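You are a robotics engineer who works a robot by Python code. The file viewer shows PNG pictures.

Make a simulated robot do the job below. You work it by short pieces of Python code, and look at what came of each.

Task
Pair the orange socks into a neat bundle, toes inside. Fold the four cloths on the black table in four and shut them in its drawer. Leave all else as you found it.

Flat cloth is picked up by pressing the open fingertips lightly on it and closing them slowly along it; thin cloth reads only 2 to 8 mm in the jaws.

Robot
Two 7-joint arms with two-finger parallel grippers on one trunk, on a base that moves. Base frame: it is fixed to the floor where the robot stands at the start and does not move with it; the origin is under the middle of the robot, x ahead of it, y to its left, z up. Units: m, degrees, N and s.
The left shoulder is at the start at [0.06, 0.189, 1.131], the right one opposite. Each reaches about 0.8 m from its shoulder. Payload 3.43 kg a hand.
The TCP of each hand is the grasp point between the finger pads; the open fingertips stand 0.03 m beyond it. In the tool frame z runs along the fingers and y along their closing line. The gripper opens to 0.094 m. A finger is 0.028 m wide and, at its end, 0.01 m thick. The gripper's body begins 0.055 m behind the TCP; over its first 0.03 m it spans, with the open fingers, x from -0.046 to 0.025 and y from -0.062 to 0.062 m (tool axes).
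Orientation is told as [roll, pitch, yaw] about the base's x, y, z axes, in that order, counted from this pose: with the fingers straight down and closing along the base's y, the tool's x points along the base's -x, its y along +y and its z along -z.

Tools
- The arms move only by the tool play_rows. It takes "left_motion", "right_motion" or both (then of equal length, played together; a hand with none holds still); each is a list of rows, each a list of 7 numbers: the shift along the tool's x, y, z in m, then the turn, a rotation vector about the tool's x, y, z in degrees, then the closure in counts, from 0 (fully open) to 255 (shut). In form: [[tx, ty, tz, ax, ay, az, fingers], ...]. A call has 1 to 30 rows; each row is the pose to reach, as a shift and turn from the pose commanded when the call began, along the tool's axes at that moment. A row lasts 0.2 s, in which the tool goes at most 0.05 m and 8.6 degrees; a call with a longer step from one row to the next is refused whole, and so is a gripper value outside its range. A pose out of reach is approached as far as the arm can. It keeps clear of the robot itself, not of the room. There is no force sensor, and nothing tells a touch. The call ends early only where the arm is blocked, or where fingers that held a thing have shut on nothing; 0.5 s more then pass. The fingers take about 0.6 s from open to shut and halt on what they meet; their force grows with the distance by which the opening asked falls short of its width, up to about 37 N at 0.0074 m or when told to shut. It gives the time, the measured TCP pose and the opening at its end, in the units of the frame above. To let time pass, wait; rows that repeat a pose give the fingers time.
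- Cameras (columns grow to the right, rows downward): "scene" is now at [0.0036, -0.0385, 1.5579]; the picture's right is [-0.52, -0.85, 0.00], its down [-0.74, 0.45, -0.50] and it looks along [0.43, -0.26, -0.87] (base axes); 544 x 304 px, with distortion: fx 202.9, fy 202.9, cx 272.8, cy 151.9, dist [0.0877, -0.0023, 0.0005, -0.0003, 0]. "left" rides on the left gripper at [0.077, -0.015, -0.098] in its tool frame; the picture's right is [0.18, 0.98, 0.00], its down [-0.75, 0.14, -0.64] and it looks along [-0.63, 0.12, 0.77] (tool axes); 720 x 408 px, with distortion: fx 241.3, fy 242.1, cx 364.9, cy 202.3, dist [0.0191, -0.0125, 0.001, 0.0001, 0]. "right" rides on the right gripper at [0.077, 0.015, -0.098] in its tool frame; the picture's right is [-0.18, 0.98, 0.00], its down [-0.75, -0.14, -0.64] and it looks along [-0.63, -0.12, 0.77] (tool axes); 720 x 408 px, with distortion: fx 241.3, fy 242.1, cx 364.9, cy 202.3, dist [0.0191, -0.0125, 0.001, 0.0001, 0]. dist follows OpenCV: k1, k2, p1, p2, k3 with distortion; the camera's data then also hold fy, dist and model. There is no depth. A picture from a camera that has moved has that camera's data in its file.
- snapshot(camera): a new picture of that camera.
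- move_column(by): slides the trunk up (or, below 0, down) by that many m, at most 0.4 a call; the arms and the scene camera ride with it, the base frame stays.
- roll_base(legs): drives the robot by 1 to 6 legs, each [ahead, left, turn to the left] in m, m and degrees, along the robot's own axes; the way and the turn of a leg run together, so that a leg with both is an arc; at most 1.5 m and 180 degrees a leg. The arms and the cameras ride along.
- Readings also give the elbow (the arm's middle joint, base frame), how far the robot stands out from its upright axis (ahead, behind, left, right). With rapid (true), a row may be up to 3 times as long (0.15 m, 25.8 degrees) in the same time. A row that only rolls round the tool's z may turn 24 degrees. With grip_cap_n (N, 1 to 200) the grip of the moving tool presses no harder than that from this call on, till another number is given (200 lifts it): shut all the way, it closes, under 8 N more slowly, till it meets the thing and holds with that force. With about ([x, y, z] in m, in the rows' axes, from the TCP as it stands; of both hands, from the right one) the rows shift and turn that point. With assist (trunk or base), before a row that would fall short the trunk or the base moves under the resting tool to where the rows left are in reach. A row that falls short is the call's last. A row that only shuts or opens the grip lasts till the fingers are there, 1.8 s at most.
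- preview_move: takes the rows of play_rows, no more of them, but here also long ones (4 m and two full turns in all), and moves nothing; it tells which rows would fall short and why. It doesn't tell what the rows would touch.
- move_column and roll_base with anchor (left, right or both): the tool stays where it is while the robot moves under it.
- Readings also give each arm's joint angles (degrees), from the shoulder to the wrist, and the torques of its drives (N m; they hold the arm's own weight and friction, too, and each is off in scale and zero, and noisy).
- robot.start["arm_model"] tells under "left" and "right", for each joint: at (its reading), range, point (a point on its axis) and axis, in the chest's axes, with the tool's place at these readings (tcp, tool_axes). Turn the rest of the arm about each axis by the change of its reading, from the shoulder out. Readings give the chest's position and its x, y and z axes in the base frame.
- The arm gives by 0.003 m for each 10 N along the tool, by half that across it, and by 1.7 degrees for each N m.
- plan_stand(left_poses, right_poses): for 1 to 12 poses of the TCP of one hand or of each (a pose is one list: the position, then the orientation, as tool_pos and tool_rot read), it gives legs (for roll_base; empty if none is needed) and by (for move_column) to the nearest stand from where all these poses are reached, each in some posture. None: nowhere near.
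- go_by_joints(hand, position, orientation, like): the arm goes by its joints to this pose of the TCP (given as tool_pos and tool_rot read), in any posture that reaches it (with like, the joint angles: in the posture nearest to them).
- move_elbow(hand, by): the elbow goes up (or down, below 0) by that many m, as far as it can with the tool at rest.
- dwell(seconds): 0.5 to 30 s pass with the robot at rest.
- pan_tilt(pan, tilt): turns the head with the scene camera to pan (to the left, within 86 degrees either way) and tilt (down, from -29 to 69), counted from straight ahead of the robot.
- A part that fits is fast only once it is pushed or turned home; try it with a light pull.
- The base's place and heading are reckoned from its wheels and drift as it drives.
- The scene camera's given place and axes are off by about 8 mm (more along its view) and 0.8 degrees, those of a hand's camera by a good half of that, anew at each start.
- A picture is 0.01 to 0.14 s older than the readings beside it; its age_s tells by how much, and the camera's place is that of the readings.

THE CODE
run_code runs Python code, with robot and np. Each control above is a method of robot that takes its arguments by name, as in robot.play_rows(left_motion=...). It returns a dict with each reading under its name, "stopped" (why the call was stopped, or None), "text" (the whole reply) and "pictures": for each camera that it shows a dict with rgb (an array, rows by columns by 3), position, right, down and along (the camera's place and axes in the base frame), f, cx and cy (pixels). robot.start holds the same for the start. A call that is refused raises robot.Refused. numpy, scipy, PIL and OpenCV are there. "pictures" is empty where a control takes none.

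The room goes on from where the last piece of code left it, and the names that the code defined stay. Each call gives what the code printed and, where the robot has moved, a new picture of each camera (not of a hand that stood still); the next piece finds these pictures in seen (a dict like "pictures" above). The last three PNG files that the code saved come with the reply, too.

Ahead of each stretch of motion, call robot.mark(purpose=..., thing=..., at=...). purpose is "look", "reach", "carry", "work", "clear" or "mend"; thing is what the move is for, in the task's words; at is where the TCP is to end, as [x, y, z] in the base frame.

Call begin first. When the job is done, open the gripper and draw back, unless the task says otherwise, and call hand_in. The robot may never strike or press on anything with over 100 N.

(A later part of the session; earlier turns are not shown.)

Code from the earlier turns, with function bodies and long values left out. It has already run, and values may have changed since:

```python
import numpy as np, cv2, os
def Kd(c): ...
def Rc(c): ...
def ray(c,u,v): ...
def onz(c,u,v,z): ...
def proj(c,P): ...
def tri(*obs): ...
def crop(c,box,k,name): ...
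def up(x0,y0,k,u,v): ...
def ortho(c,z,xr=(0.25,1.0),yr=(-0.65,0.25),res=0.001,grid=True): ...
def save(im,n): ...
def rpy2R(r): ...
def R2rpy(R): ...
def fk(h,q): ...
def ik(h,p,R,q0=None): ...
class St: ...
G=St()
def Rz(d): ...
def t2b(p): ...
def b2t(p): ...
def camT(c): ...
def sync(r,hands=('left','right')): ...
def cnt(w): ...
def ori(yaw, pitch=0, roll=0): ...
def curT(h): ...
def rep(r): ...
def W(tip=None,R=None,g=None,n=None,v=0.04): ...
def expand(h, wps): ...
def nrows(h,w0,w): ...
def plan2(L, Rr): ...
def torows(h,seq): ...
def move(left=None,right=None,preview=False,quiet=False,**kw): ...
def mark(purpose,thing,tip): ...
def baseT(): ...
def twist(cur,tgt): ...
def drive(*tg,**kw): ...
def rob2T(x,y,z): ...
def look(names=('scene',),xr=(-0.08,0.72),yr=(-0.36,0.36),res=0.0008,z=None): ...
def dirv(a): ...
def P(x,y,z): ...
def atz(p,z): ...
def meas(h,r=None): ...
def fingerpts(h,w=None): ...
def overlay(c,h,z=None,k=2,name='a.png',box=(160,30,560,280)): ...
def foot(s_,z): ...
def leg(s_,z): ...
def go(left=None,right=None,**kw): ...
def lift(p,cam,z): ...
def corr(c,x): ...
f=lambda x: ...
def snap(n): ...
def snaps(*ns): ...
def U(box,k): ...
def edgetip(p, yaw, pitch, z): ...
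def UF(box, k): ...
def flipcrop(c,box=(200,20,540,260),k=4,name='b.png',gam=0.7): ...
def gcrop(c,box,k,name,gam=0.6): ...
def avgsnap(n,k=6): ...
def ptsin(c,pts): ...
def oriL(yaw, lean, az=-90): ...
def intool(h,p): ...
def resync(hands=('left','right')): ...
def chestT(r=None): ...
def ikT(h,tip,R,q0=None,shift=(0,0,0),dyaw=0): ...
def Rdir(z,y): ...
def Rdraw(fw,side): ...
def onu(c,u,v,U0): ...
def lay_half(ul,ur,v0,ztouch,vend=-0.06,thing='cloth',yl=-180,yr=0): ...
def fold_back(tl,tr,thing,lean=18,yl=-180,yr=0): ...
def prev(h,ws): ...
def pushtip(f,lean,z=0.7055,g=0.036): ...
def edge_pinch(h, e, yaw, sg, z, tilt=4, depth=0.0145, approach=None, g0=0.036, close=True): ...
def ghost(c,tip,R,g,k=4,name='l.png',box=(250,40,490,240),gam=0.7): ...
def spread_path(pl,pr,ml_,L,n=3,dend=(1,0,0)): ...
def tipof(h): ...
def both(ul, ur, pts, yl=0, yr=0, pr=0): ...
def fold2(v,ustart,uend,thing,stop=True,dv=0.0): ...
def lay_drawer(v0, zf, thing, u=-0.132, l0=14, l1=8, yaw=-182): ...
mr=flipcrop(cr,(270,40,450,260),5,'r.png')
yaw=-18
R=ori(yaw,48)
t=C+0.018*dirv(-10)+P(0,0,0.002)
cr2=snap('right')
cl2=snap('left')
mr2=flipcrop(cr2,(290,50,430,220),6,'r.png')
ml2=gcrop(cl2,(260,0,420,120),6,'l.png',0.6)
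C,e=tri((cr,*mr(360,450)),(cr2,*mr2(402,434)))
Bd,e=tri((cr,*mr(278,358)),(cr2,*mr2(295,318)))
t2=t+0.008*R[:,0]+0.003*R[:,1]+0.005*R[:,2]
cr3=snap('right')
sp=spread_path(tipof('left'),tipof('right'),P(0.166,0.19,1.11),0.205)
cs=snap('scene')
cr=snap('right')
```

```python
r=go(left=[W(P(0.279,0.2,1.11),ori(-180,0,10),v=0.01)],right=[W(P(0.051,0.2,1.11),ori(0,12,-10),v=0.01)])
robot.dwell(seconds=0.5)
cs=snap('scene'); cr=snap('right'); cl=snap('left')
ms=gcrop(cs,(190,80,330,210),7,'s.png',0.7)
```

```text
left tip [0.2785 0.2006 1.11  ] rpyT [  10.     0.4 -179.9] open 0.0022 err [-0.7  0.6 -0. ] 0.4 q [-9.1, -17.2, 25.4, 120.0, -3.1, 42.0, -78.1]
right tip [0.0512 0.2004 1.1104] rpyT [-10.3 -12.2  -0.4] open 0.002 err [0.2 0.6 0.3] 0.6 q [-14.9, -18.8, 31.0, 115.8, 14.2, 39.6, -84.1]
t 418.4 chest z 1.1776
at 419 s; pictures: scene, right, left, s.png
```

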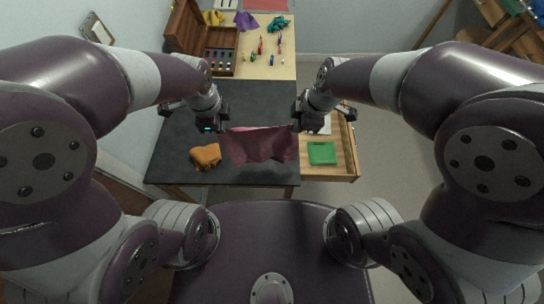

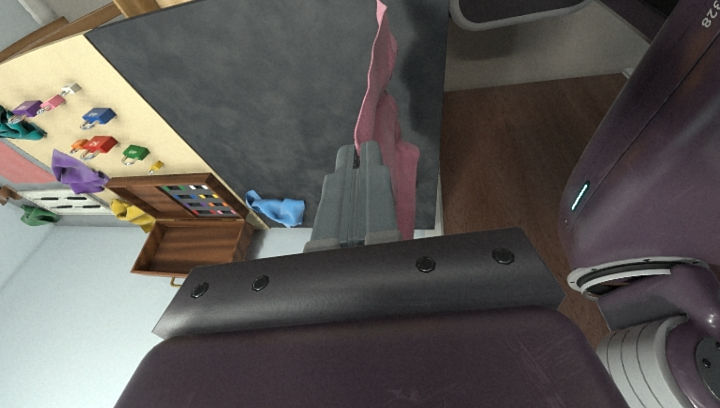

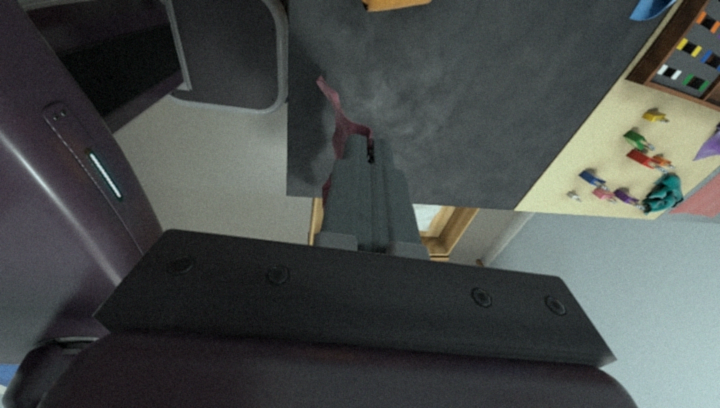

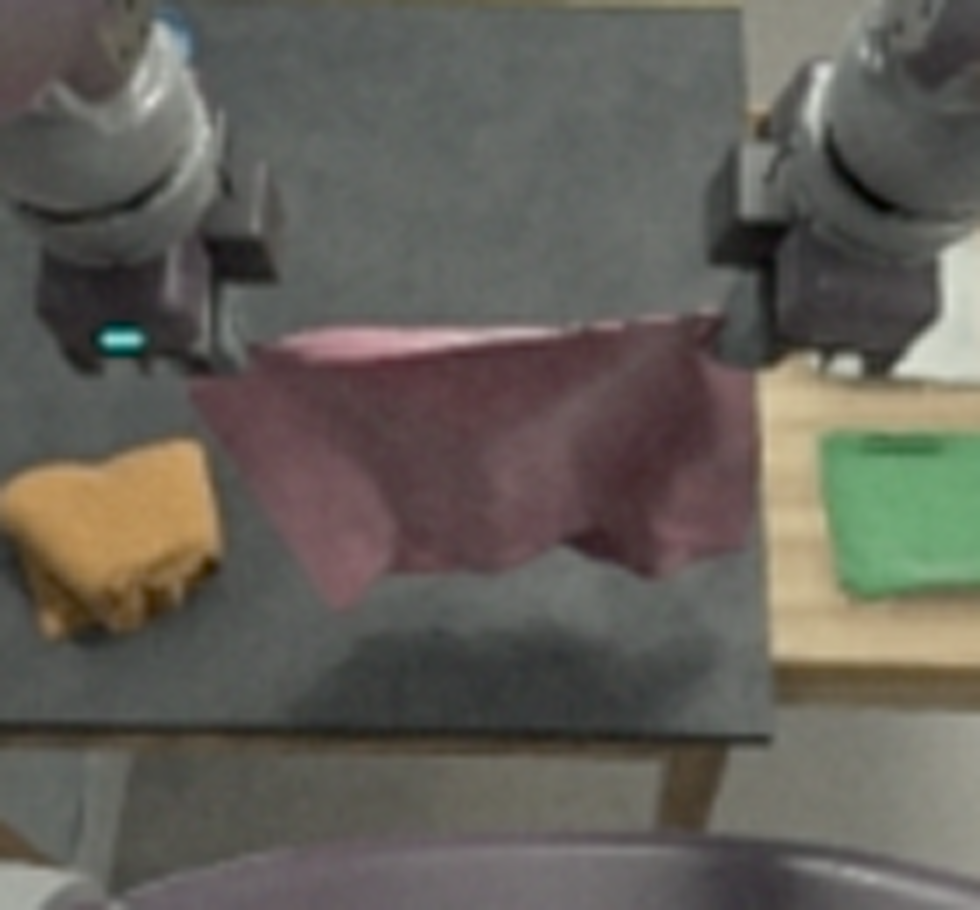

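```python
mark('work','pink cloth',P(0.285,-0.02,0.836))
kw=both(0.285,0.057,[(0.22,1.078,8,0.02),(0.215,1.058,6,0.012),(0.175,1.025,5,0.02),(0.10,0.955,4,0.028),(0.015,0.875,2,0.028),(-0.025,0.838,2,0.018)],yl=-180,pr=8)
r=go(**kw)
cs=snap('scene'); cr=snap('right'); cl=snap('left')
ms=gcrop(cs,(200,80,320,200),8,'s.png',0.8)
```

```text
left tip [ 0.285  -0.0247  0.8385] rpyT [  2.2   0.2 179.7] open 0.0022 err [-0.1  0.4  0.5] 0.4 q [-3.3, 60.0, 15.3, 65.8, -0.6, 36.6, -85.9]
right tip [ 0.0566 -0.0261  0.8391] rpyT [-2.2 -8.  -0.2] open 0.002 err [-0.4 -1.   1.1] 0.3 q [-10.1, 57.2, 27.6, 51.0, 11.4, 41.1, -88.6]
t 423.9 chest z 1.1771
at 424 s; pictures: scene, right, left, s.png
```

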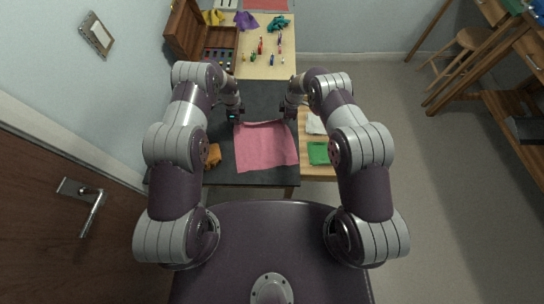

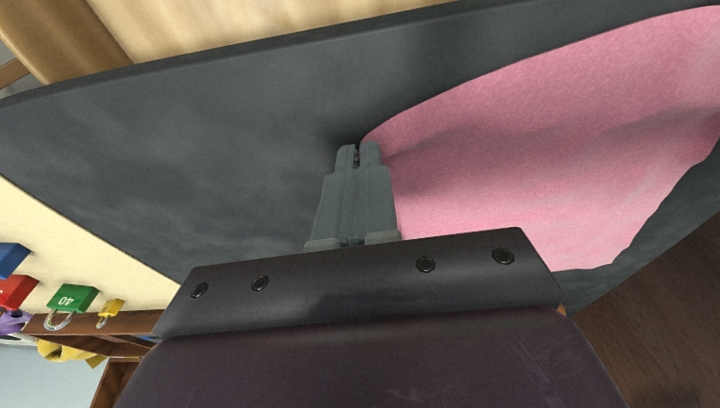

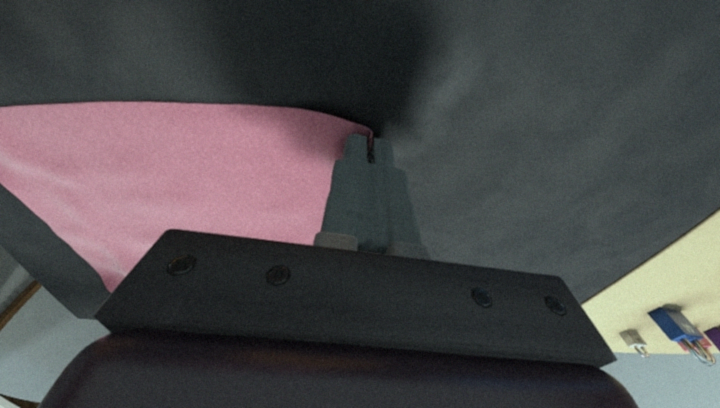

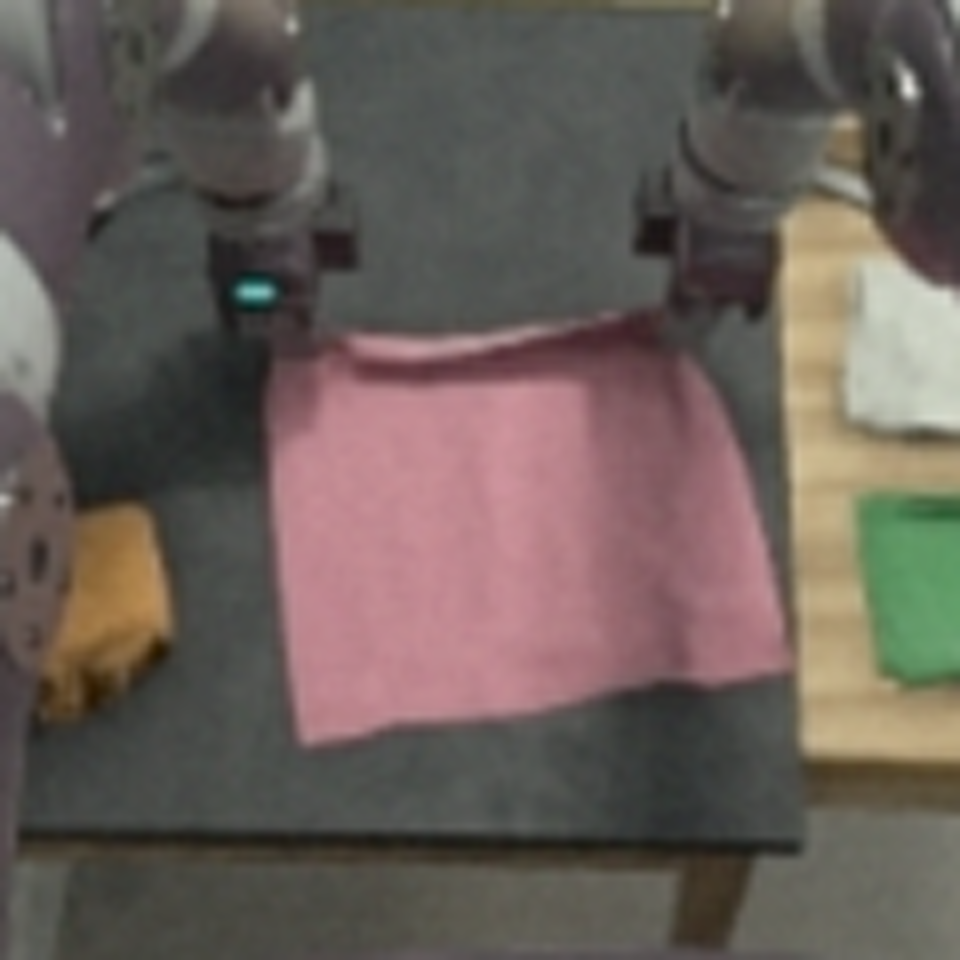

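```python
for px in ((303,745),(793,668),(268,400),(720,400),(450,720),(660,680)): print(px,onz(cs,*ms(*px),0.824).round(4))
print(onz(cr,612,263,0.824),onz(cl,130,101,0.824),onz(cl,0,106,0.824),onz(cr,500,72,0.824),onz(cr,690,8,0.824))
ms2=gcrop(cs,(228,110,292,136),15,'s.png',0.9)
```

```text
(303, 745) [0.2647 0.2222 0.824 ]
(793, 668) [0.0041 0.1815 0.824 ]
(268, 400) [0.2989 0.0059 0.824 ]
(720, 400) [0.0342 0.0086 0.824 ]
(450, 720) [0.1882 0.2093 0.824 ]
(660, 680) [0.076  0.1877 0.824 ]
[0.24915015 0.20940598 0.824     ] [0.29217105 0.10945206 0.824     ] [0.27904416 0.18562543 0.824     ] [0.02089008 0.04892251 0.824     ] [0.00647774 0.12551091 0.824     ]
at 424 s; pictures: s.png
```

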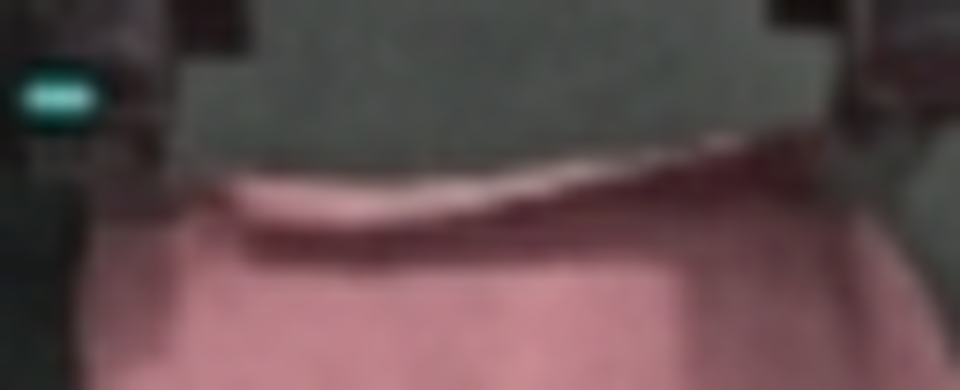

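```python
mark('reach','pink cloth',P(0.058,-0.06,0.875))
r=go(right=[W(P(0.057,-0.038,0.838),ori(3,2,-2),g=0.03,n=3),W(P(0.056,-0.055,0.88),ori(9,0,-3),g=0.036,v=0.02)])
cs=snap('scene'); cr=snap('right')
ms=gcrop(cs,(200,80,320,200),8,'s.png',0.8)
mr=gcrop(cr,(290,40,560,260),4,'r.png',0.8)
```

```text
left tip [ 0.2853 -0.0252  0.8381] rpyT [  2.1   0.2 179.7] open 0.0022 err [ 0.2 -0.2  0.1] 0.4 q [-3.3, 60.1, 15.2, 65.7, -0.6, 36.7, -85.9]
right tip [ 0.0553 -0.0566  0.8815] rpyT [-3.2 -0.2  8.8] open 0.037 err [-0.8 -1.5  1.5] 0.3 q [-12.6, 60.1, 20.3, 45.6, 0.0, 50.7, -86.8]
t 425.7 chest z 1.1771
at 426 s; pictures: scene, right, s.png, r.png
```

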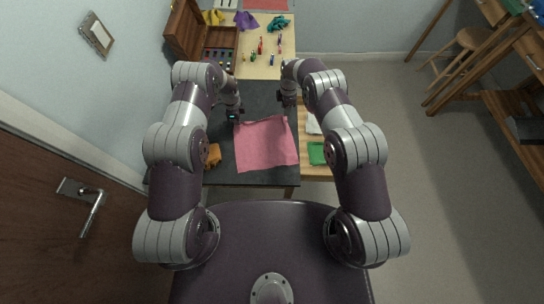

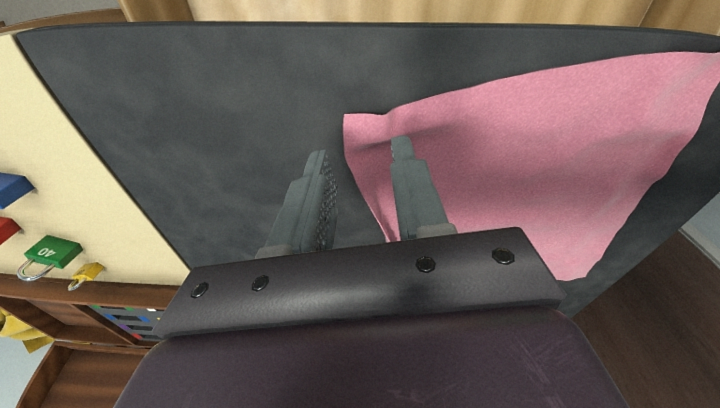

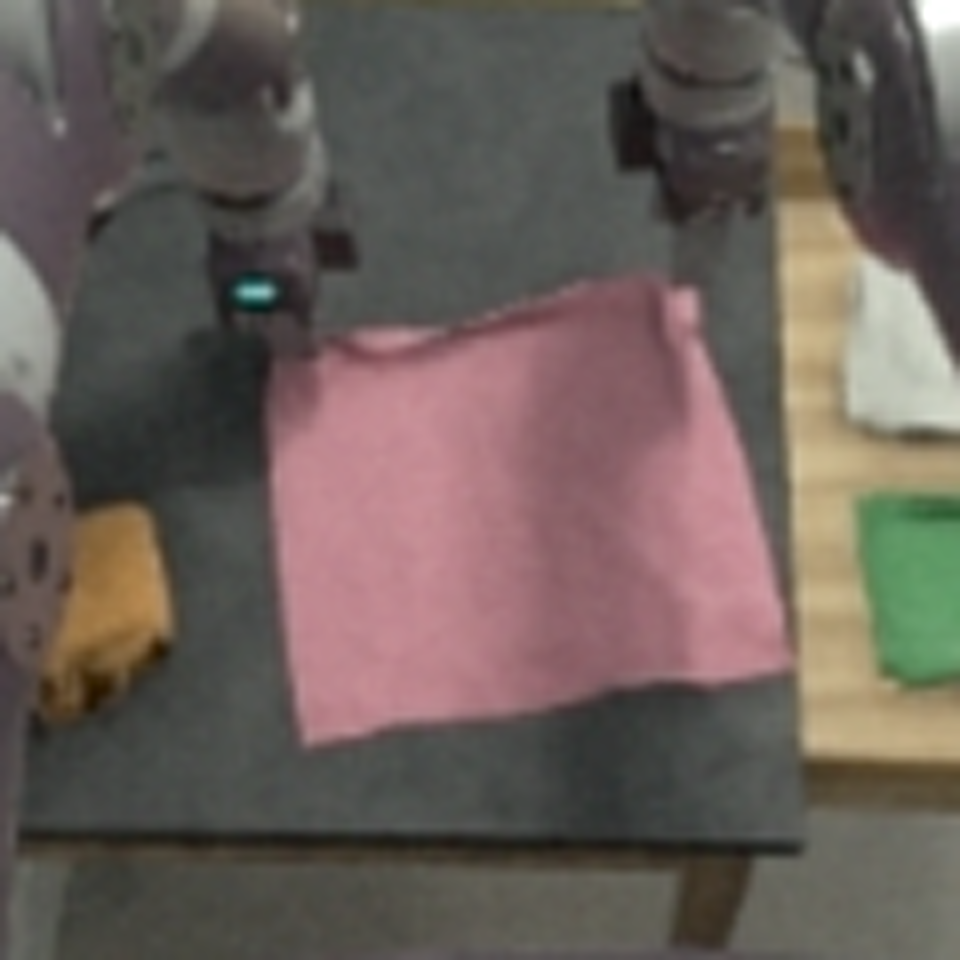

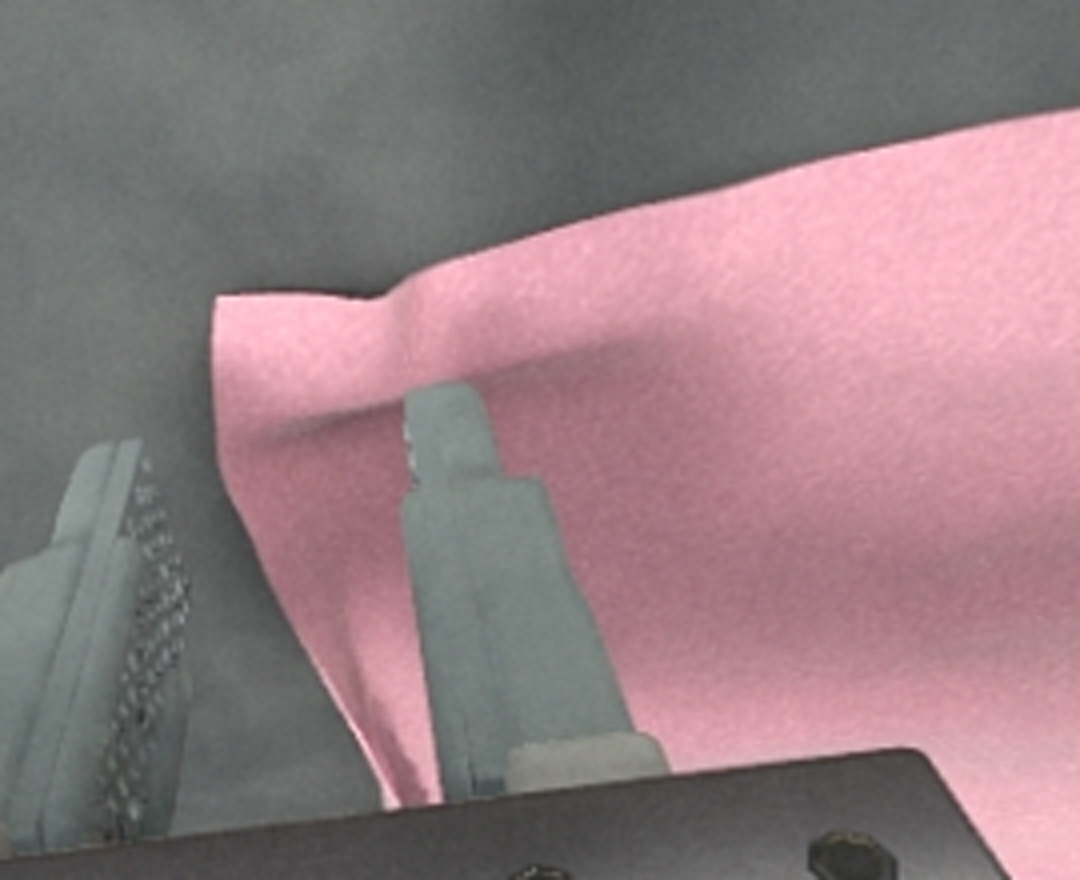

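```python
print(tri((cr,*mr(216,296)),(cs,*ms(697,287))))
for z in (0.824,0.83,0.836): print(z,onz(cr,*mr(216,296),z),onz(cr,*mr(220,460),z),onz(cr,*mr(300,645),z),onz(cr,*mr(430,268),z))
K=onz(cr,*mr(216,296),0.829)
e=K+0.015*dirv(9)
ws=edge_pinch('right',e,9,1,0.822,tilt=2,depth=0.013,g0=0.034)
print([w['tip'].round(4) for w in ws],prev('right',ws))
```

```text
(array([ 0.04407971, -0.07658498,  0.82101711]), [0.0007, 0.0007])
0.824 [ 0.04353151 -0.07653057  0.824     ] [ 0.07905614 -0.07886106  0.824     ] [ 0.13136172 -0.06314324  0.824     ] [ 0.03878176 -0.03576297  0.824     ]
0.83 [ 0.04129118 -0.07559771  0.83      ] [ 0.07566242 -0.07785254  0.83      ] [ 0.12626976 -0.06264503  0.83      ] [ 0.03669564 -0.03615374  0.83      ]
0.836 [ 0.03905086 -0.07466485  0.836     ] [ 0.07226869 -0.07684402  0.836     ] [ 0.1211778  -0.06214683  0.836     ] [ 0.03460953 -0.0365445   0.836     ]
[array([ 0.0544, -0.0606,  0.822 ]), array([ 0.0527, -0.0497,  0.822 ]), array([ 0.0518, -0.0438,  0.822 ])] right hand would fall short: row 5, 6, 7 (row 5: joint 6 at its end (1 is at the shoulder); short by 0.012 m and 1.0 degrees; another posture of the arm reaches the last pose; with assist the robot looks for a place from which the rows are in reach)
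at 426 s; pictures: scene
```

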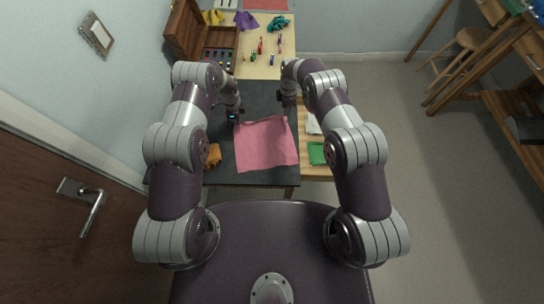

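```python
e=P(0.057,-0.0765,0)
for tilt in (1,0,-1,-2):
    ws=edge_pinch('right',e,4,1,0.822,tilt=tilt,depth=0.013,g0=0.034)
    print(tilt,ws[0]['tip'].round(4),prev('right',ws)[:140],ikT('right',ws[0]['tip'],ws[0]['R']))
```

```text
1 [ 0.0561 -0.0635  0.822 ] right hand would fall short: row 5 (row 5: joint 6 at its end (1 is at the shoulder); short by 0.006 m and 1.0 degrees; another posture of t (array([-12.,  88., -12.,  50.,   0.,  54., -82.]), np.float64(1.7), np.float64(0.8))
0 [ 0.0561 -0.0635  0.822 ] every row is in reach (array([-12.,  88., -12.,  50.,   0.,  54., -82.]), np.float64(0.1), np.float64(0.0))
-1 [ 0.0561 -0.0635  0.822 ] every row is in reach (array([-13.,  77.,  10.,  37.,  -0.,  54., -82.]), np.float64(0.0), np.float64(0.0))
-2 [ 0.0561 -0.0635  0.822 ] every row is in reach (array([-13.,  75.,  15.,  36.,  -0.,  52., -82.]), np.float64(0.0), np.float64(0.0))
at 426 s; pictures: scene
```

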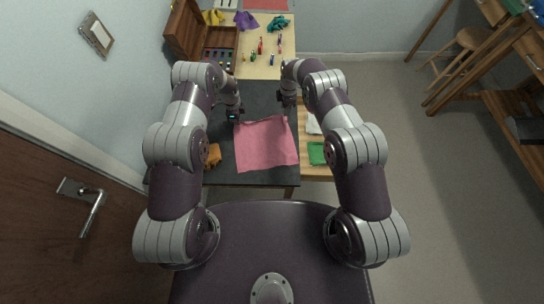

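```python
ws=edge_pinch('right',e,4,1,0.8225,tilt=0,depth=0.013,g0=0.034,approach=[W(P(0.056,-0.063,0.85),ori(4,0,-1),g=0.034,v=0.02)])
r=go(right=ws)
cr=snap('right'); mr=gcrop(cr,(290,60,470,220),5,'r0.png',0.8)
def fold1(tl,tr,thing,yl,yr,lean=10,pl=0,pr=0):
    mark('work',thing,tl)
    out={}
    for h,t,y,p in (('left',tl,yl,pl),('right',tr,yr,pr)):
        p0=tipof(h); sg=-1 if abs(y)<90 else 1
        out[h]=[W(atz(p0+(t-p0)*s,z),ori(y,p,sg*l),v=v) for s,z,l,v in ((0.07,0.865,1,0.018),(0.28,0.908,lean*0.4,0.022),(0.55,0.924,lean*0.8,0.022),(0.78,0.905,lean,0.022),(0.94,0.868,lean,0.02))]
    return go(**out)
if G.last['right_opening']>0.001:
    r=fold1(P(0.252,0.198,0.834),P(0.023,0.152,0.834),'pink cloth',-171,9,lean=14)
    cs=snap('scene'); cl=snap('left'); cr=snap('right')
    ms=gcrop(cs,(200,80,320,200),8,'s.png',0.7)
```

```text
left tip [ 0.2855 -0.025   0.8378] rpyT [  2.1   0.2 179.7] open 0.0022 err [ 0.4  0.1 -0.2] 0.4 q [-3.3, 59.4, 17.3, 64.0, -0.6, 36.9, -86.0]
right tip [ 0.0542 -0.0483  0.8233] rpyT [-0.2  0.2  3.8] open 0.0022 err [-0.6 -1.6  0.8] 0.3 q [-12.7, 75.9, 3.9, 51.2, -0.3, 48.7, -81.5]
t 428.2 chest z 1.1786
left tip [0.2542 0.1845 0.8674] rpyT [  13.9    0.3 -171.3] open 0.0022 err [ 0.1 -0.2 -0.6] 0.4 q [-16.4, -9.7, 84.9, 86.6, -48.2, 8.4, -17.2]
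right tip [0.0254 0.1399 0.8685] rpyT [-14.2   0.    8.6] open 0.0022 err [ 0.5 -0.1  0.5] 0.4 q [-15.4, 9.2, 64.9, 89.1, -29.8, 3.0, -54.2]
t 431.7 chest z 1.1788
at 432 s; pictures: scene, right, left, r0.png, s.png
```

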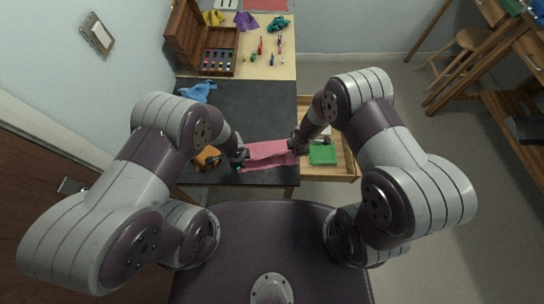

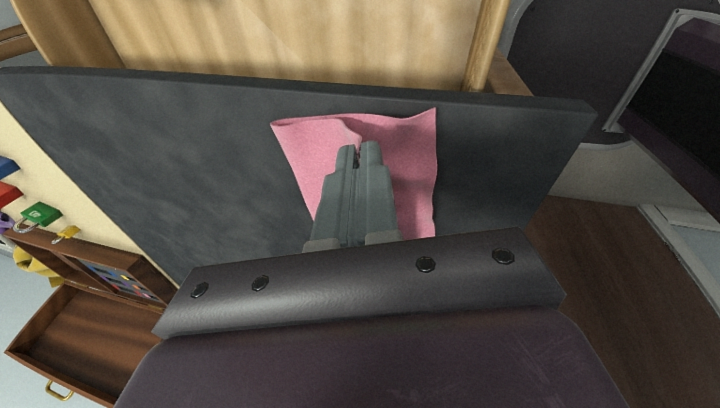

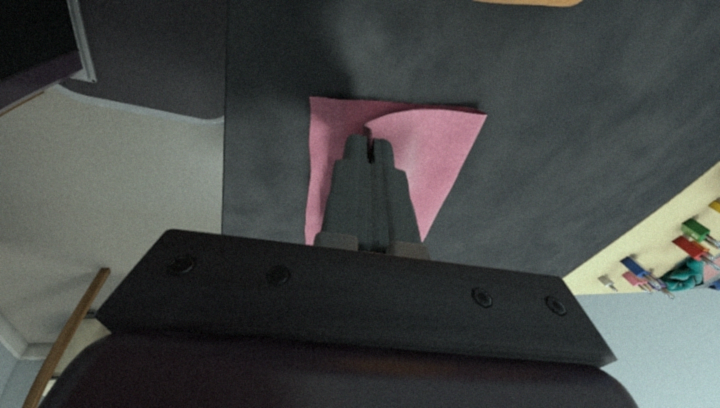

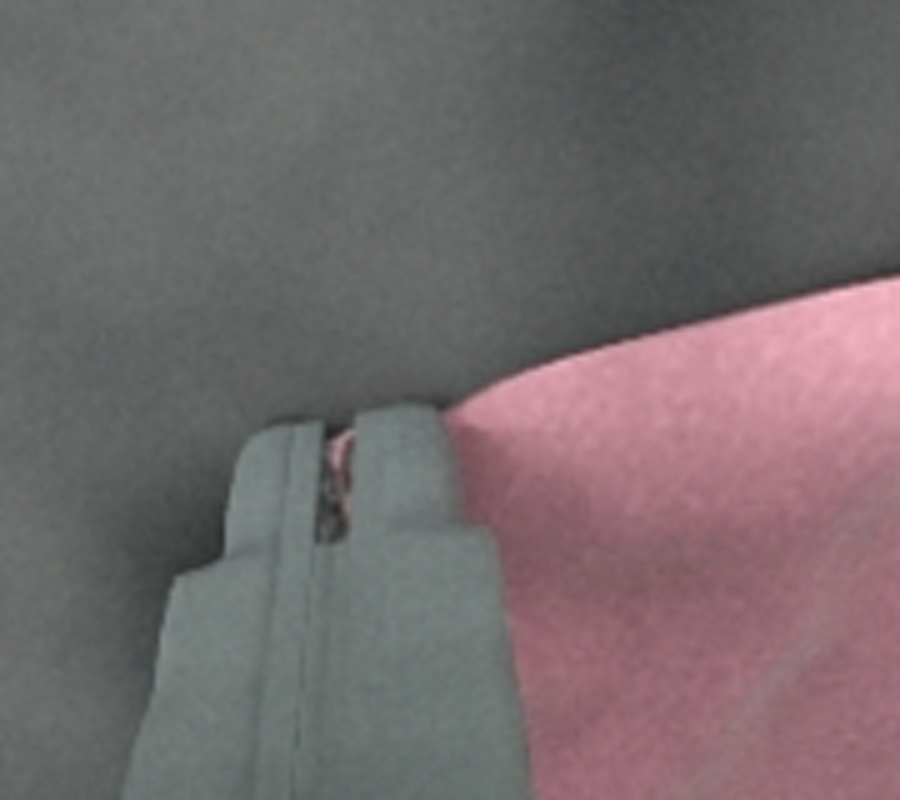

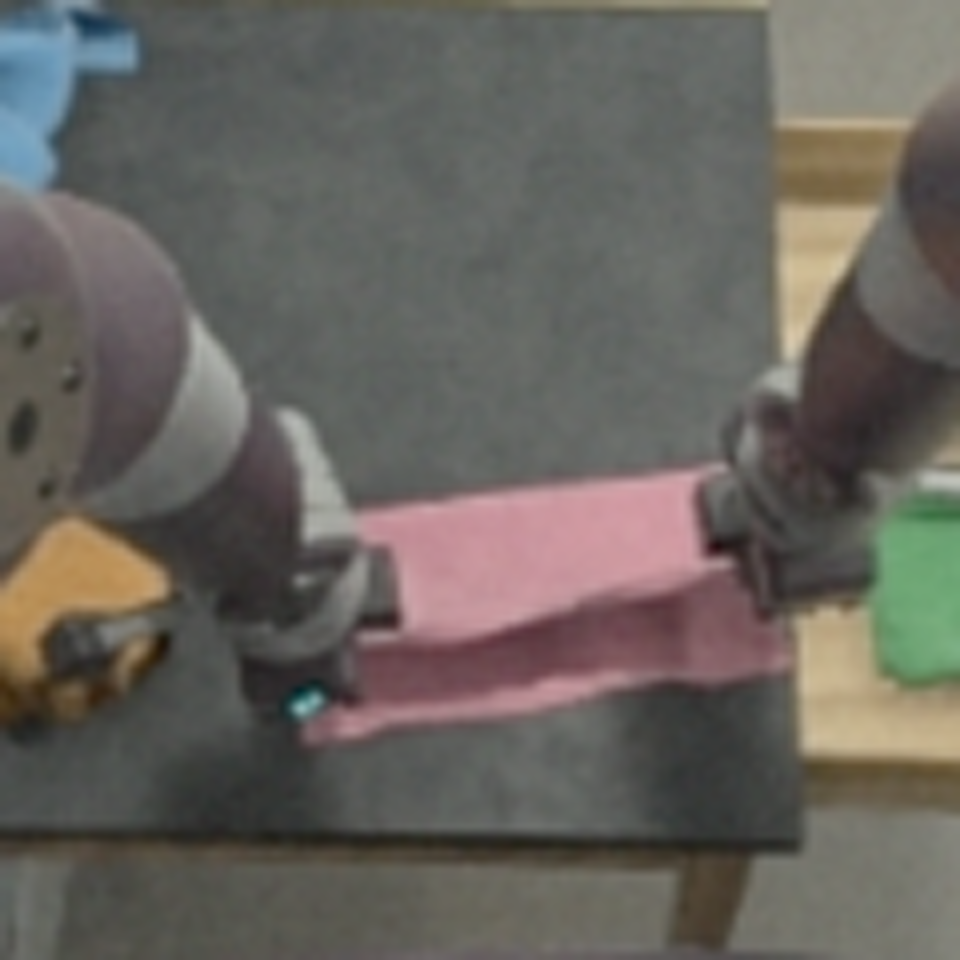

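```python
kl=onz(cl,309,96,0.825); kr=onz(cr,436,107,0.83); fl=onz(cl,487,114,0.828); fr=onz(cr,271,123,0.828)
print(kl,kr,fl,fr,np.linalg.norm(kl-fl),np.linalg.norm(kr-fr))
print(tri((cr,436,107),(cs,*ms(793,668))),tri((cl,309,96),(cs,*ms(303,745))))
gcrop(cr,(250,80,460,230),5,'r.png',0.7); gcrop(cl,(290,70,500,220),5,'l.png',0.7)
```

```text
[0.26926894 0.21795005 0.825     ] [0.00131037 0.17641846 0.83      ] [0.29264539 0.08049566 0.828     ] [0.02128892 0.05158535 0.828     ] 0.13946027808415026 0.12643752700965677
(array([0.00401895, 0.17800289, 0.81916324]), [0.0018, 0.0018]) (array([0.26636798, 0.21738225, 0.81355072]), [0.001, 0.001])
at 432 s; pictures: r.png, l.png
```

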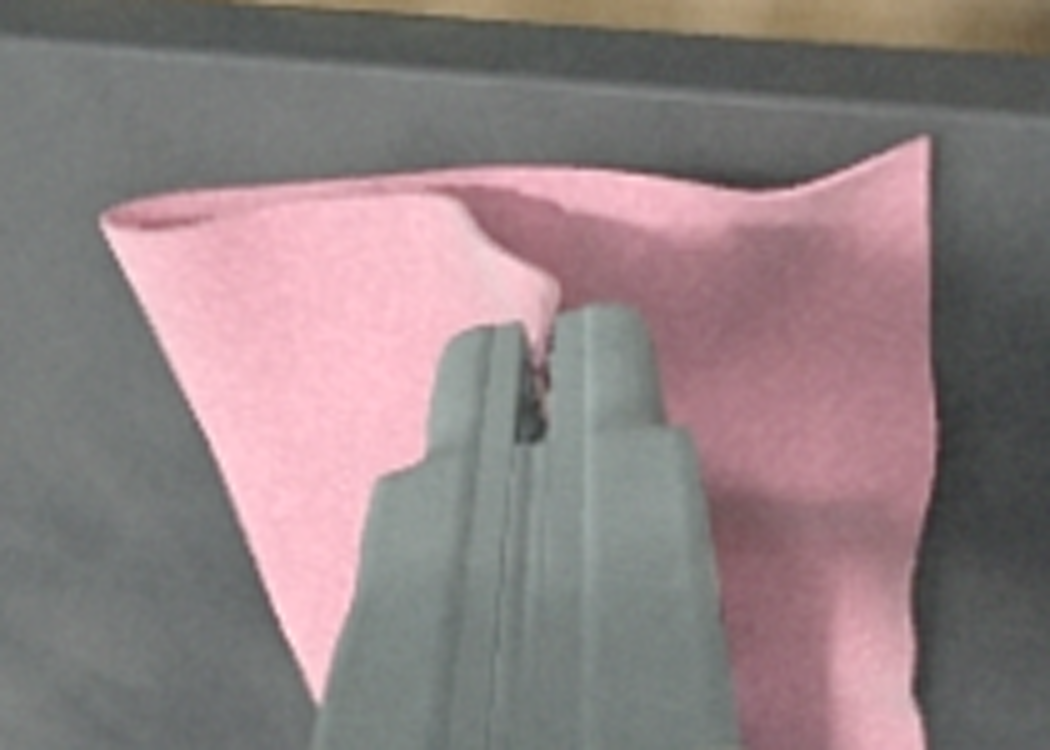

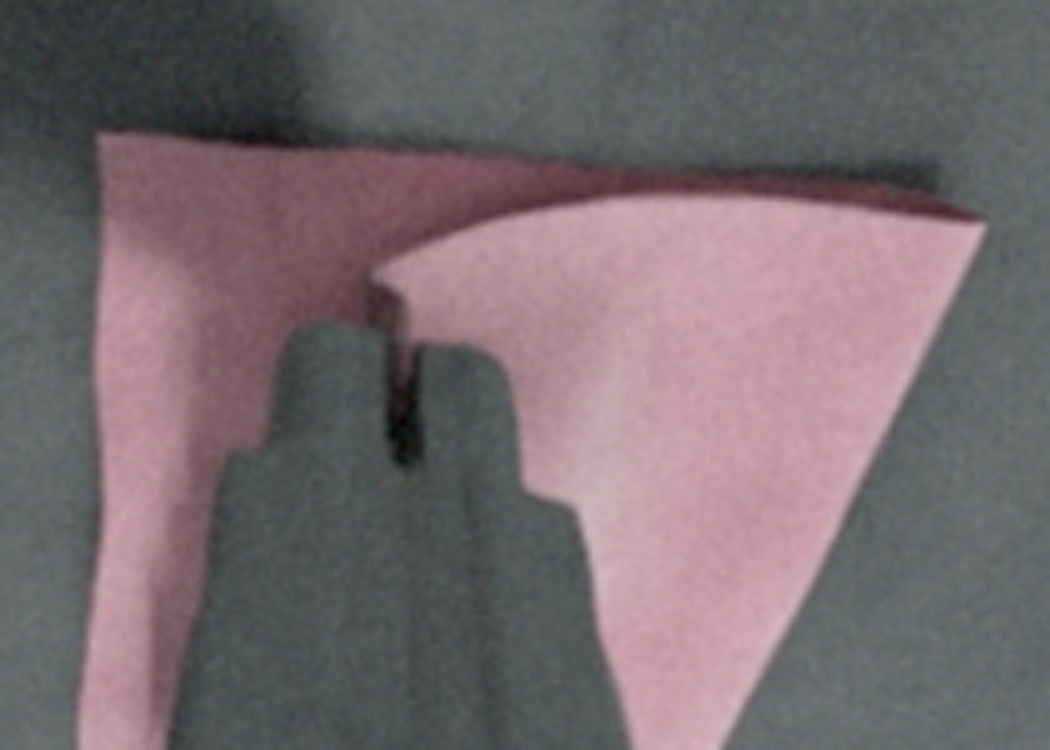

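```python
d=dirv(99)
tl=P(0.2555,0.201,0.834); tr=P(0.020,0.157,0.834)
r=go(left=[W(tl,ori(-171,0,14),v=0.012)],right=[W(tr,ori(9,0,-14),v=0.012)])
mark('clear','pink cloth',P(0.27,0.15,0.94))
L=[W(tl+0.012*d+P(0,0,0.002),ori(-171,0,10),g=0.028,n=3),W(tl+0.018*d+P(0,0,0.036),ori(-171,0,0),v=0.02),W(P(0.27,0.16,0.94),ori(-165,0,0),g=0.036,v=0.035)]
R_=[W(tr+0.012*d+P(0,0,0.002),ori(9,0,-10),g=0.028,n=3),W(tr+0.016*d+P(0,0,0.036),ori(9,0,0),v=0.02),W(P(0.03,0.13,0.91),ori(-25,0,0),g=0.036,v=0.035)]
r=go(left=L,right=R_)
cs=snap('scene'); cl=snap('left'); cr=snap('right')
ms=gcrop(cs,(200,110,320,200),8,'s.png',0.8)
save(ortho(cl,0.826,xr=(0.08,0.36),yr=(0.0,0.28),res=0.0004),'l.png')
save(ortho(cr,0.826,xr=(-0.03,0.24),yr=(0.0,0.28),res=0.0004),'r.png')
```

```text
left tip [0.2552 0.201  0.834 ] rpyT [ 1.390e+01  1.000e-01 -1.713e+02] open 0.0022 err [-0.3 -0.1 -0. ] 0.3 q [-17.1, -10.5, 93.8, 81.8, -68.6, 6.7, 4.2]
right tip [0.0212 0.1567 0.8339] rpyT [-14.2  -0.3   8.6] open 0.0022 err [ 1.1 -0.2 -0.1] 0.5 q [-15.2, 6.5, 77.1, 81.8, -72.1, 1.3, -12.1]
t 433.2 chest z 1.1743
left tip [0.2706 0.1608 0.9398] rpyT [-1.00e-01  1.00e-01 -1.65e+02] open 0.0372 err [ 0.5  0.8 -0.2] 0.1 q [-7.9, 21.7, 19.4, 116.6, -0.1, 22.4, -66.4]
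right tip [0.0305 0.1294 0.9106] rpyT [ -0.1   0.1 -25.2] open 0.0372 err [ 0.5 -0.6  0.6] 0.2 q [-14.9, 23.9, 32.0, 97.7, -0.3, 26.2, -50.3]
t 438.1 chest z 1.1682
at 438 s; pictures: scene, right, left, s.png, l.png, r.png
```

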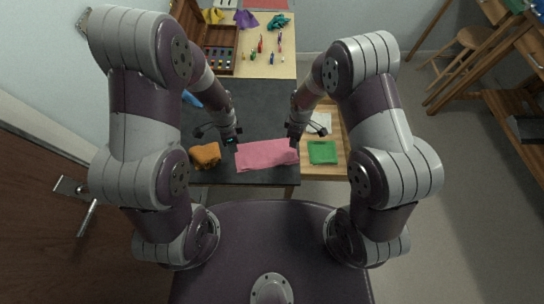

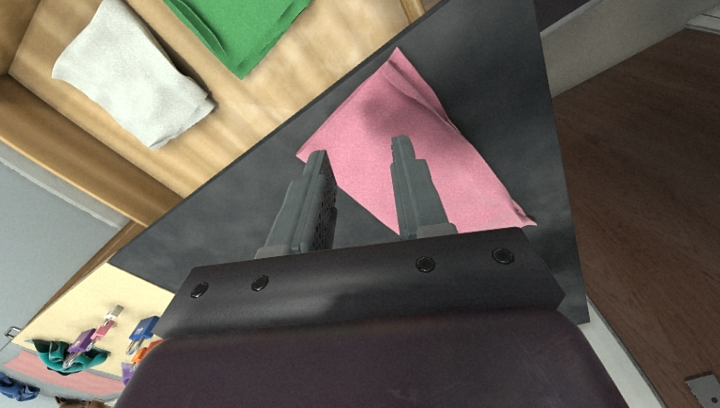

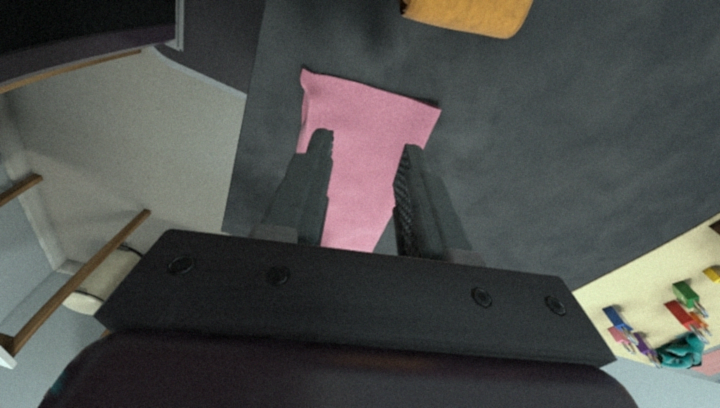

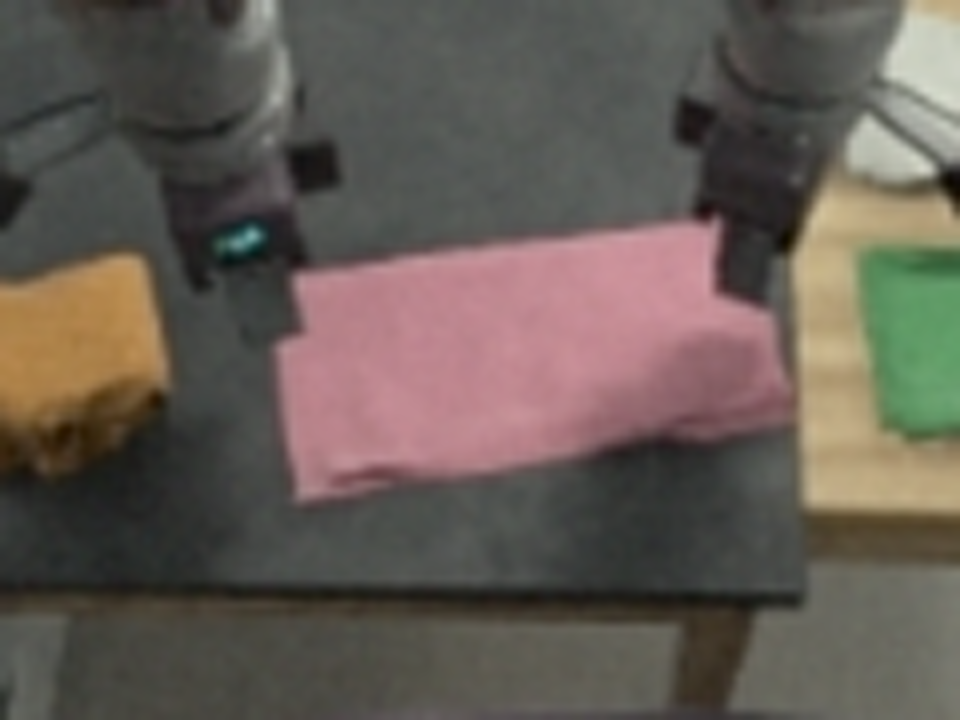

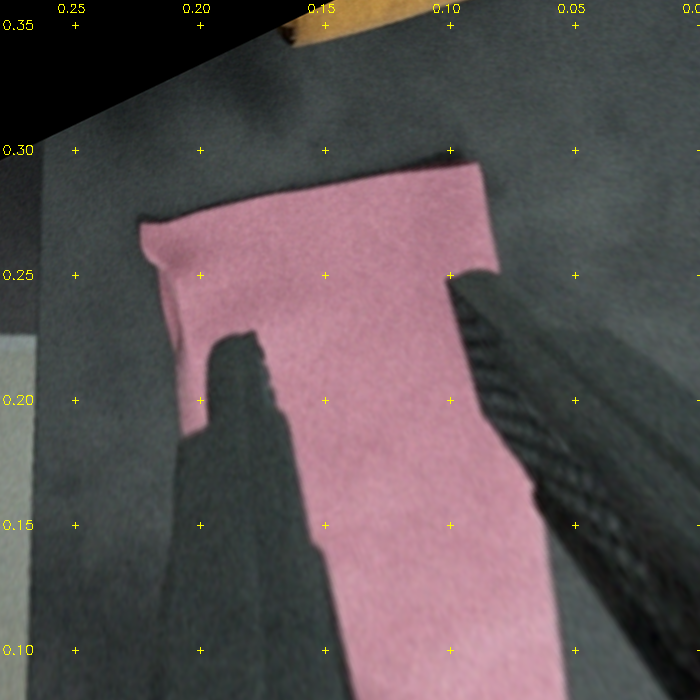

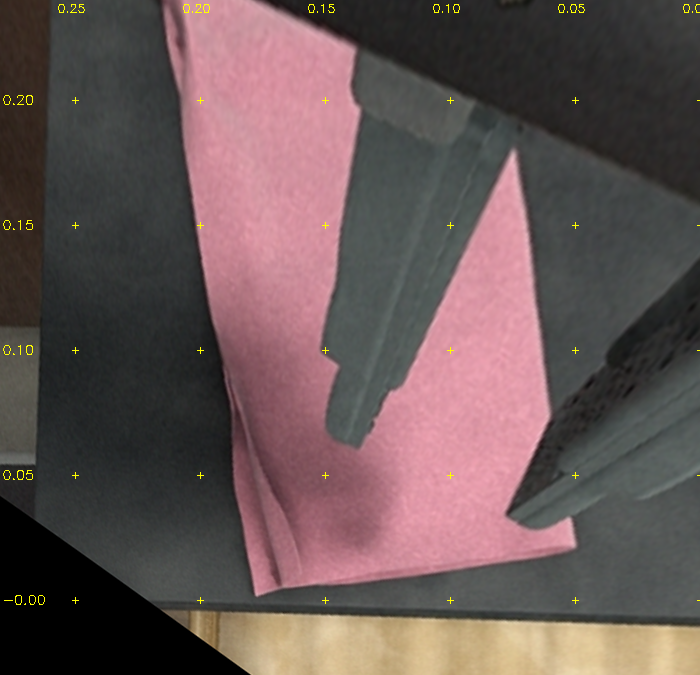

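```python
e=P(0.0115,0.123,0); yaw=-81
ws=edge_pinch('right',e,yaw,1,0.8225,tilt=3,approach=[W(P(0.026,0.125,0.865),ori(yaw,0,3),g=0.036,v=0.03)])
mark('reach','pink cloth',ws[1]['tip'])
r=go(right=ws,left=[W(P(0.37,0.03,0.96),ori(-130,5),v=0.035),W(P(0.46,-0.085,0.93),ori(-95,12),g=0.04,v=0.03)])
cr=snap('right'); clb=snap('left'); cs=snap('scene')
gcrop(cr,(250,0,550,260),3.5,'r.png',0.7)
mlb=gcrop(clb,(240,30,560,260),3.5,'l.png',0.7)
```

```text
left tip [ 0.4593 -0.0843  0.931 ] rpyT [  0.2 -11.9 -95.4] open 0.0403 err [-0.7  0.7  1.1] 0.4 q [16.2, 60.0, 2.8, 62.3, 5.9, 43.8, -24.8]
right tip [0.0437 0.1268 0.8229] rpyT [  2.8  -0.3 -81.4] open 0.0085 err [ 1.2 -0.9  0.4] 0.5 q [-14.8, 37.5, 35.3, 90.5, 10.1, 16.1, -4.1]
t 442.8 chest z 1.168
at 443 s; pictures: scene, right, left, r.png, l.png
```

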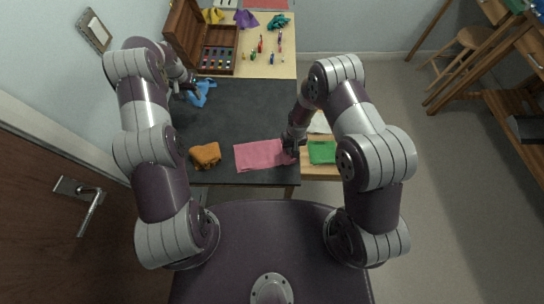

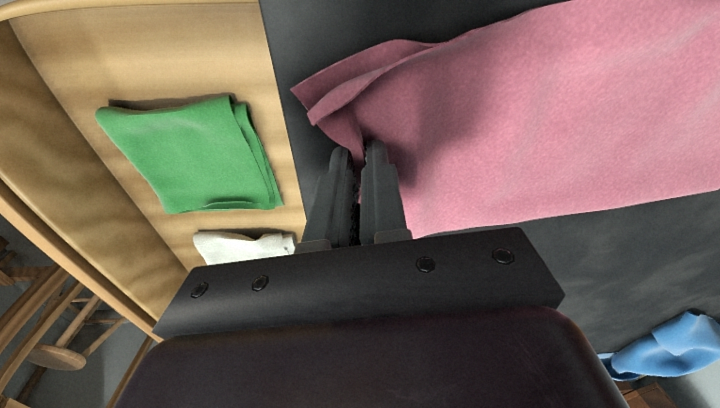

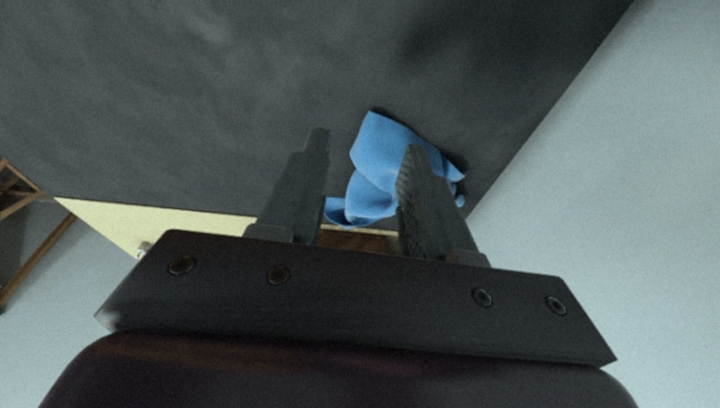

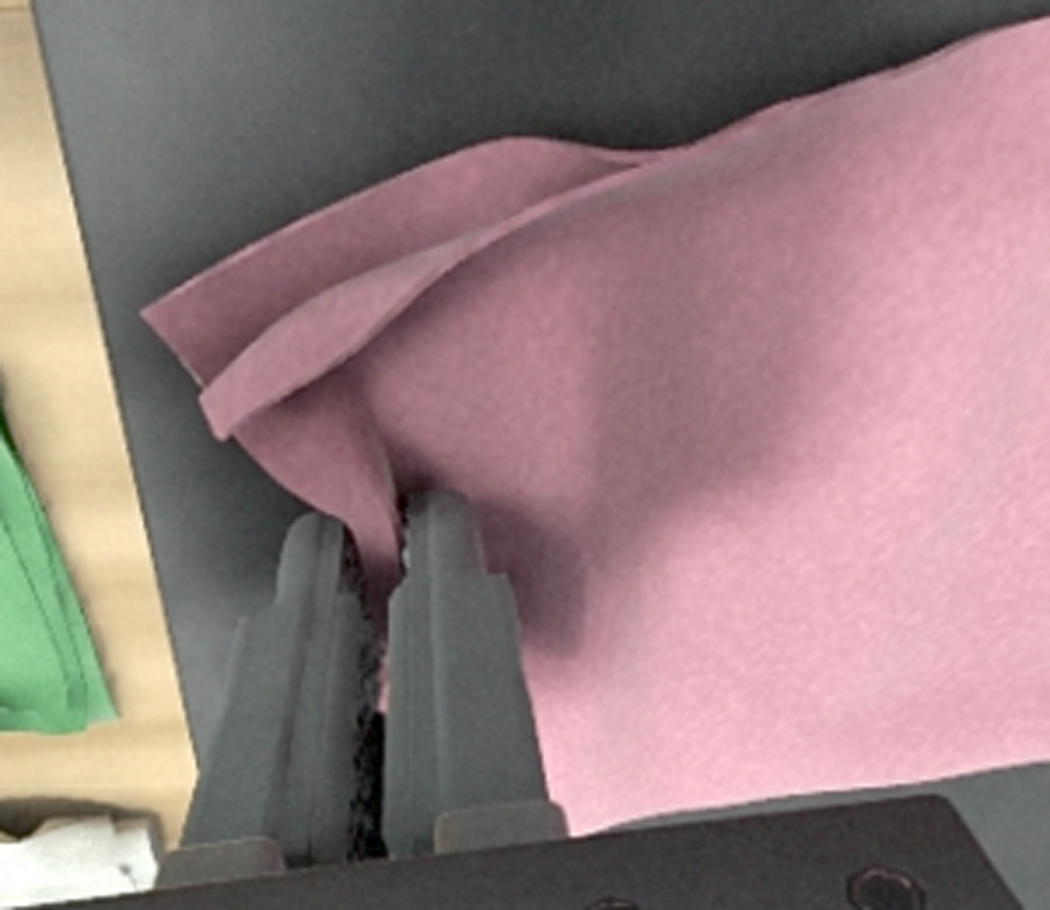

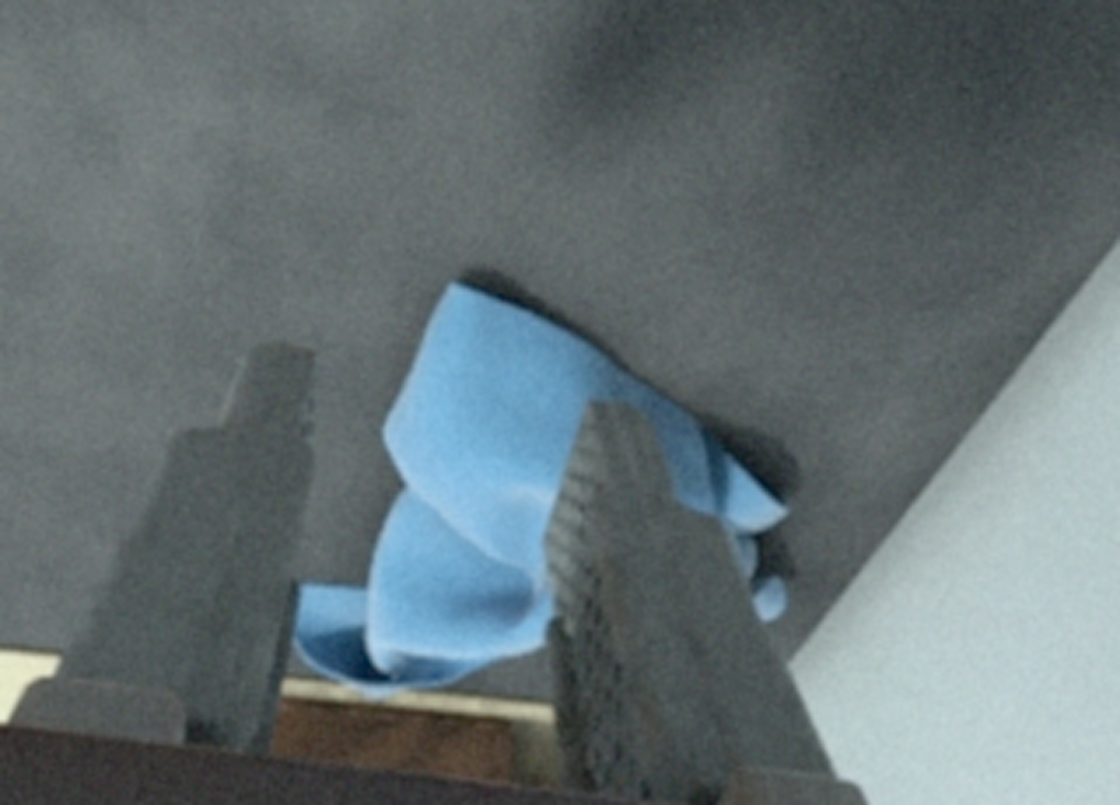

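```python
def fold2(t,yaw,thing):
    p0=tipof('right'); mark('work',thing,t)
    return go(right=[W(atz(p0+(t-p0)*s,z),ori(yaw,0,l),v=v) for s,z,l,v in ((0.1,0.865,3,0.02),(0.36,0.903,3,0.022),(0.62,0.906,2,0.022),(0.85,0.874,0,0.018))])
t=P(0.2505,0.163,0.838)
r=fold2(t,yaw,'pink cloth')
cr=snap('right'); cs=snap('scene')
mr=gcrop(cr,(150,0,500,260),3,'r.png',0.7)
ms=gcrop(cs,(200,110,320,200),8,'s.png',0.7)
```

```text
left tip [ 0.4594 -0.0845  0.9312] rpyT [  0.2 -11.9 -95.4] open 0.0403 err [-0.7  0.5  1.3] 0.4 q [16.2, 59.9, 2.8, 62.3, 5.8, 43.8, -24.8]
right tip [0.2204 0.156  0.8744] rpyT [  0.3  -0.1 -81.3] open 0.0087 err [ 0.9 -1.7  0.4] 0.4 q [-40.8, 39.8, 25.8, 83.3, 0.3, 30.7, 31.3]
t 446.2 chest z 1.168
at 446 s; pictures: scene, right, r.png, s.png
```

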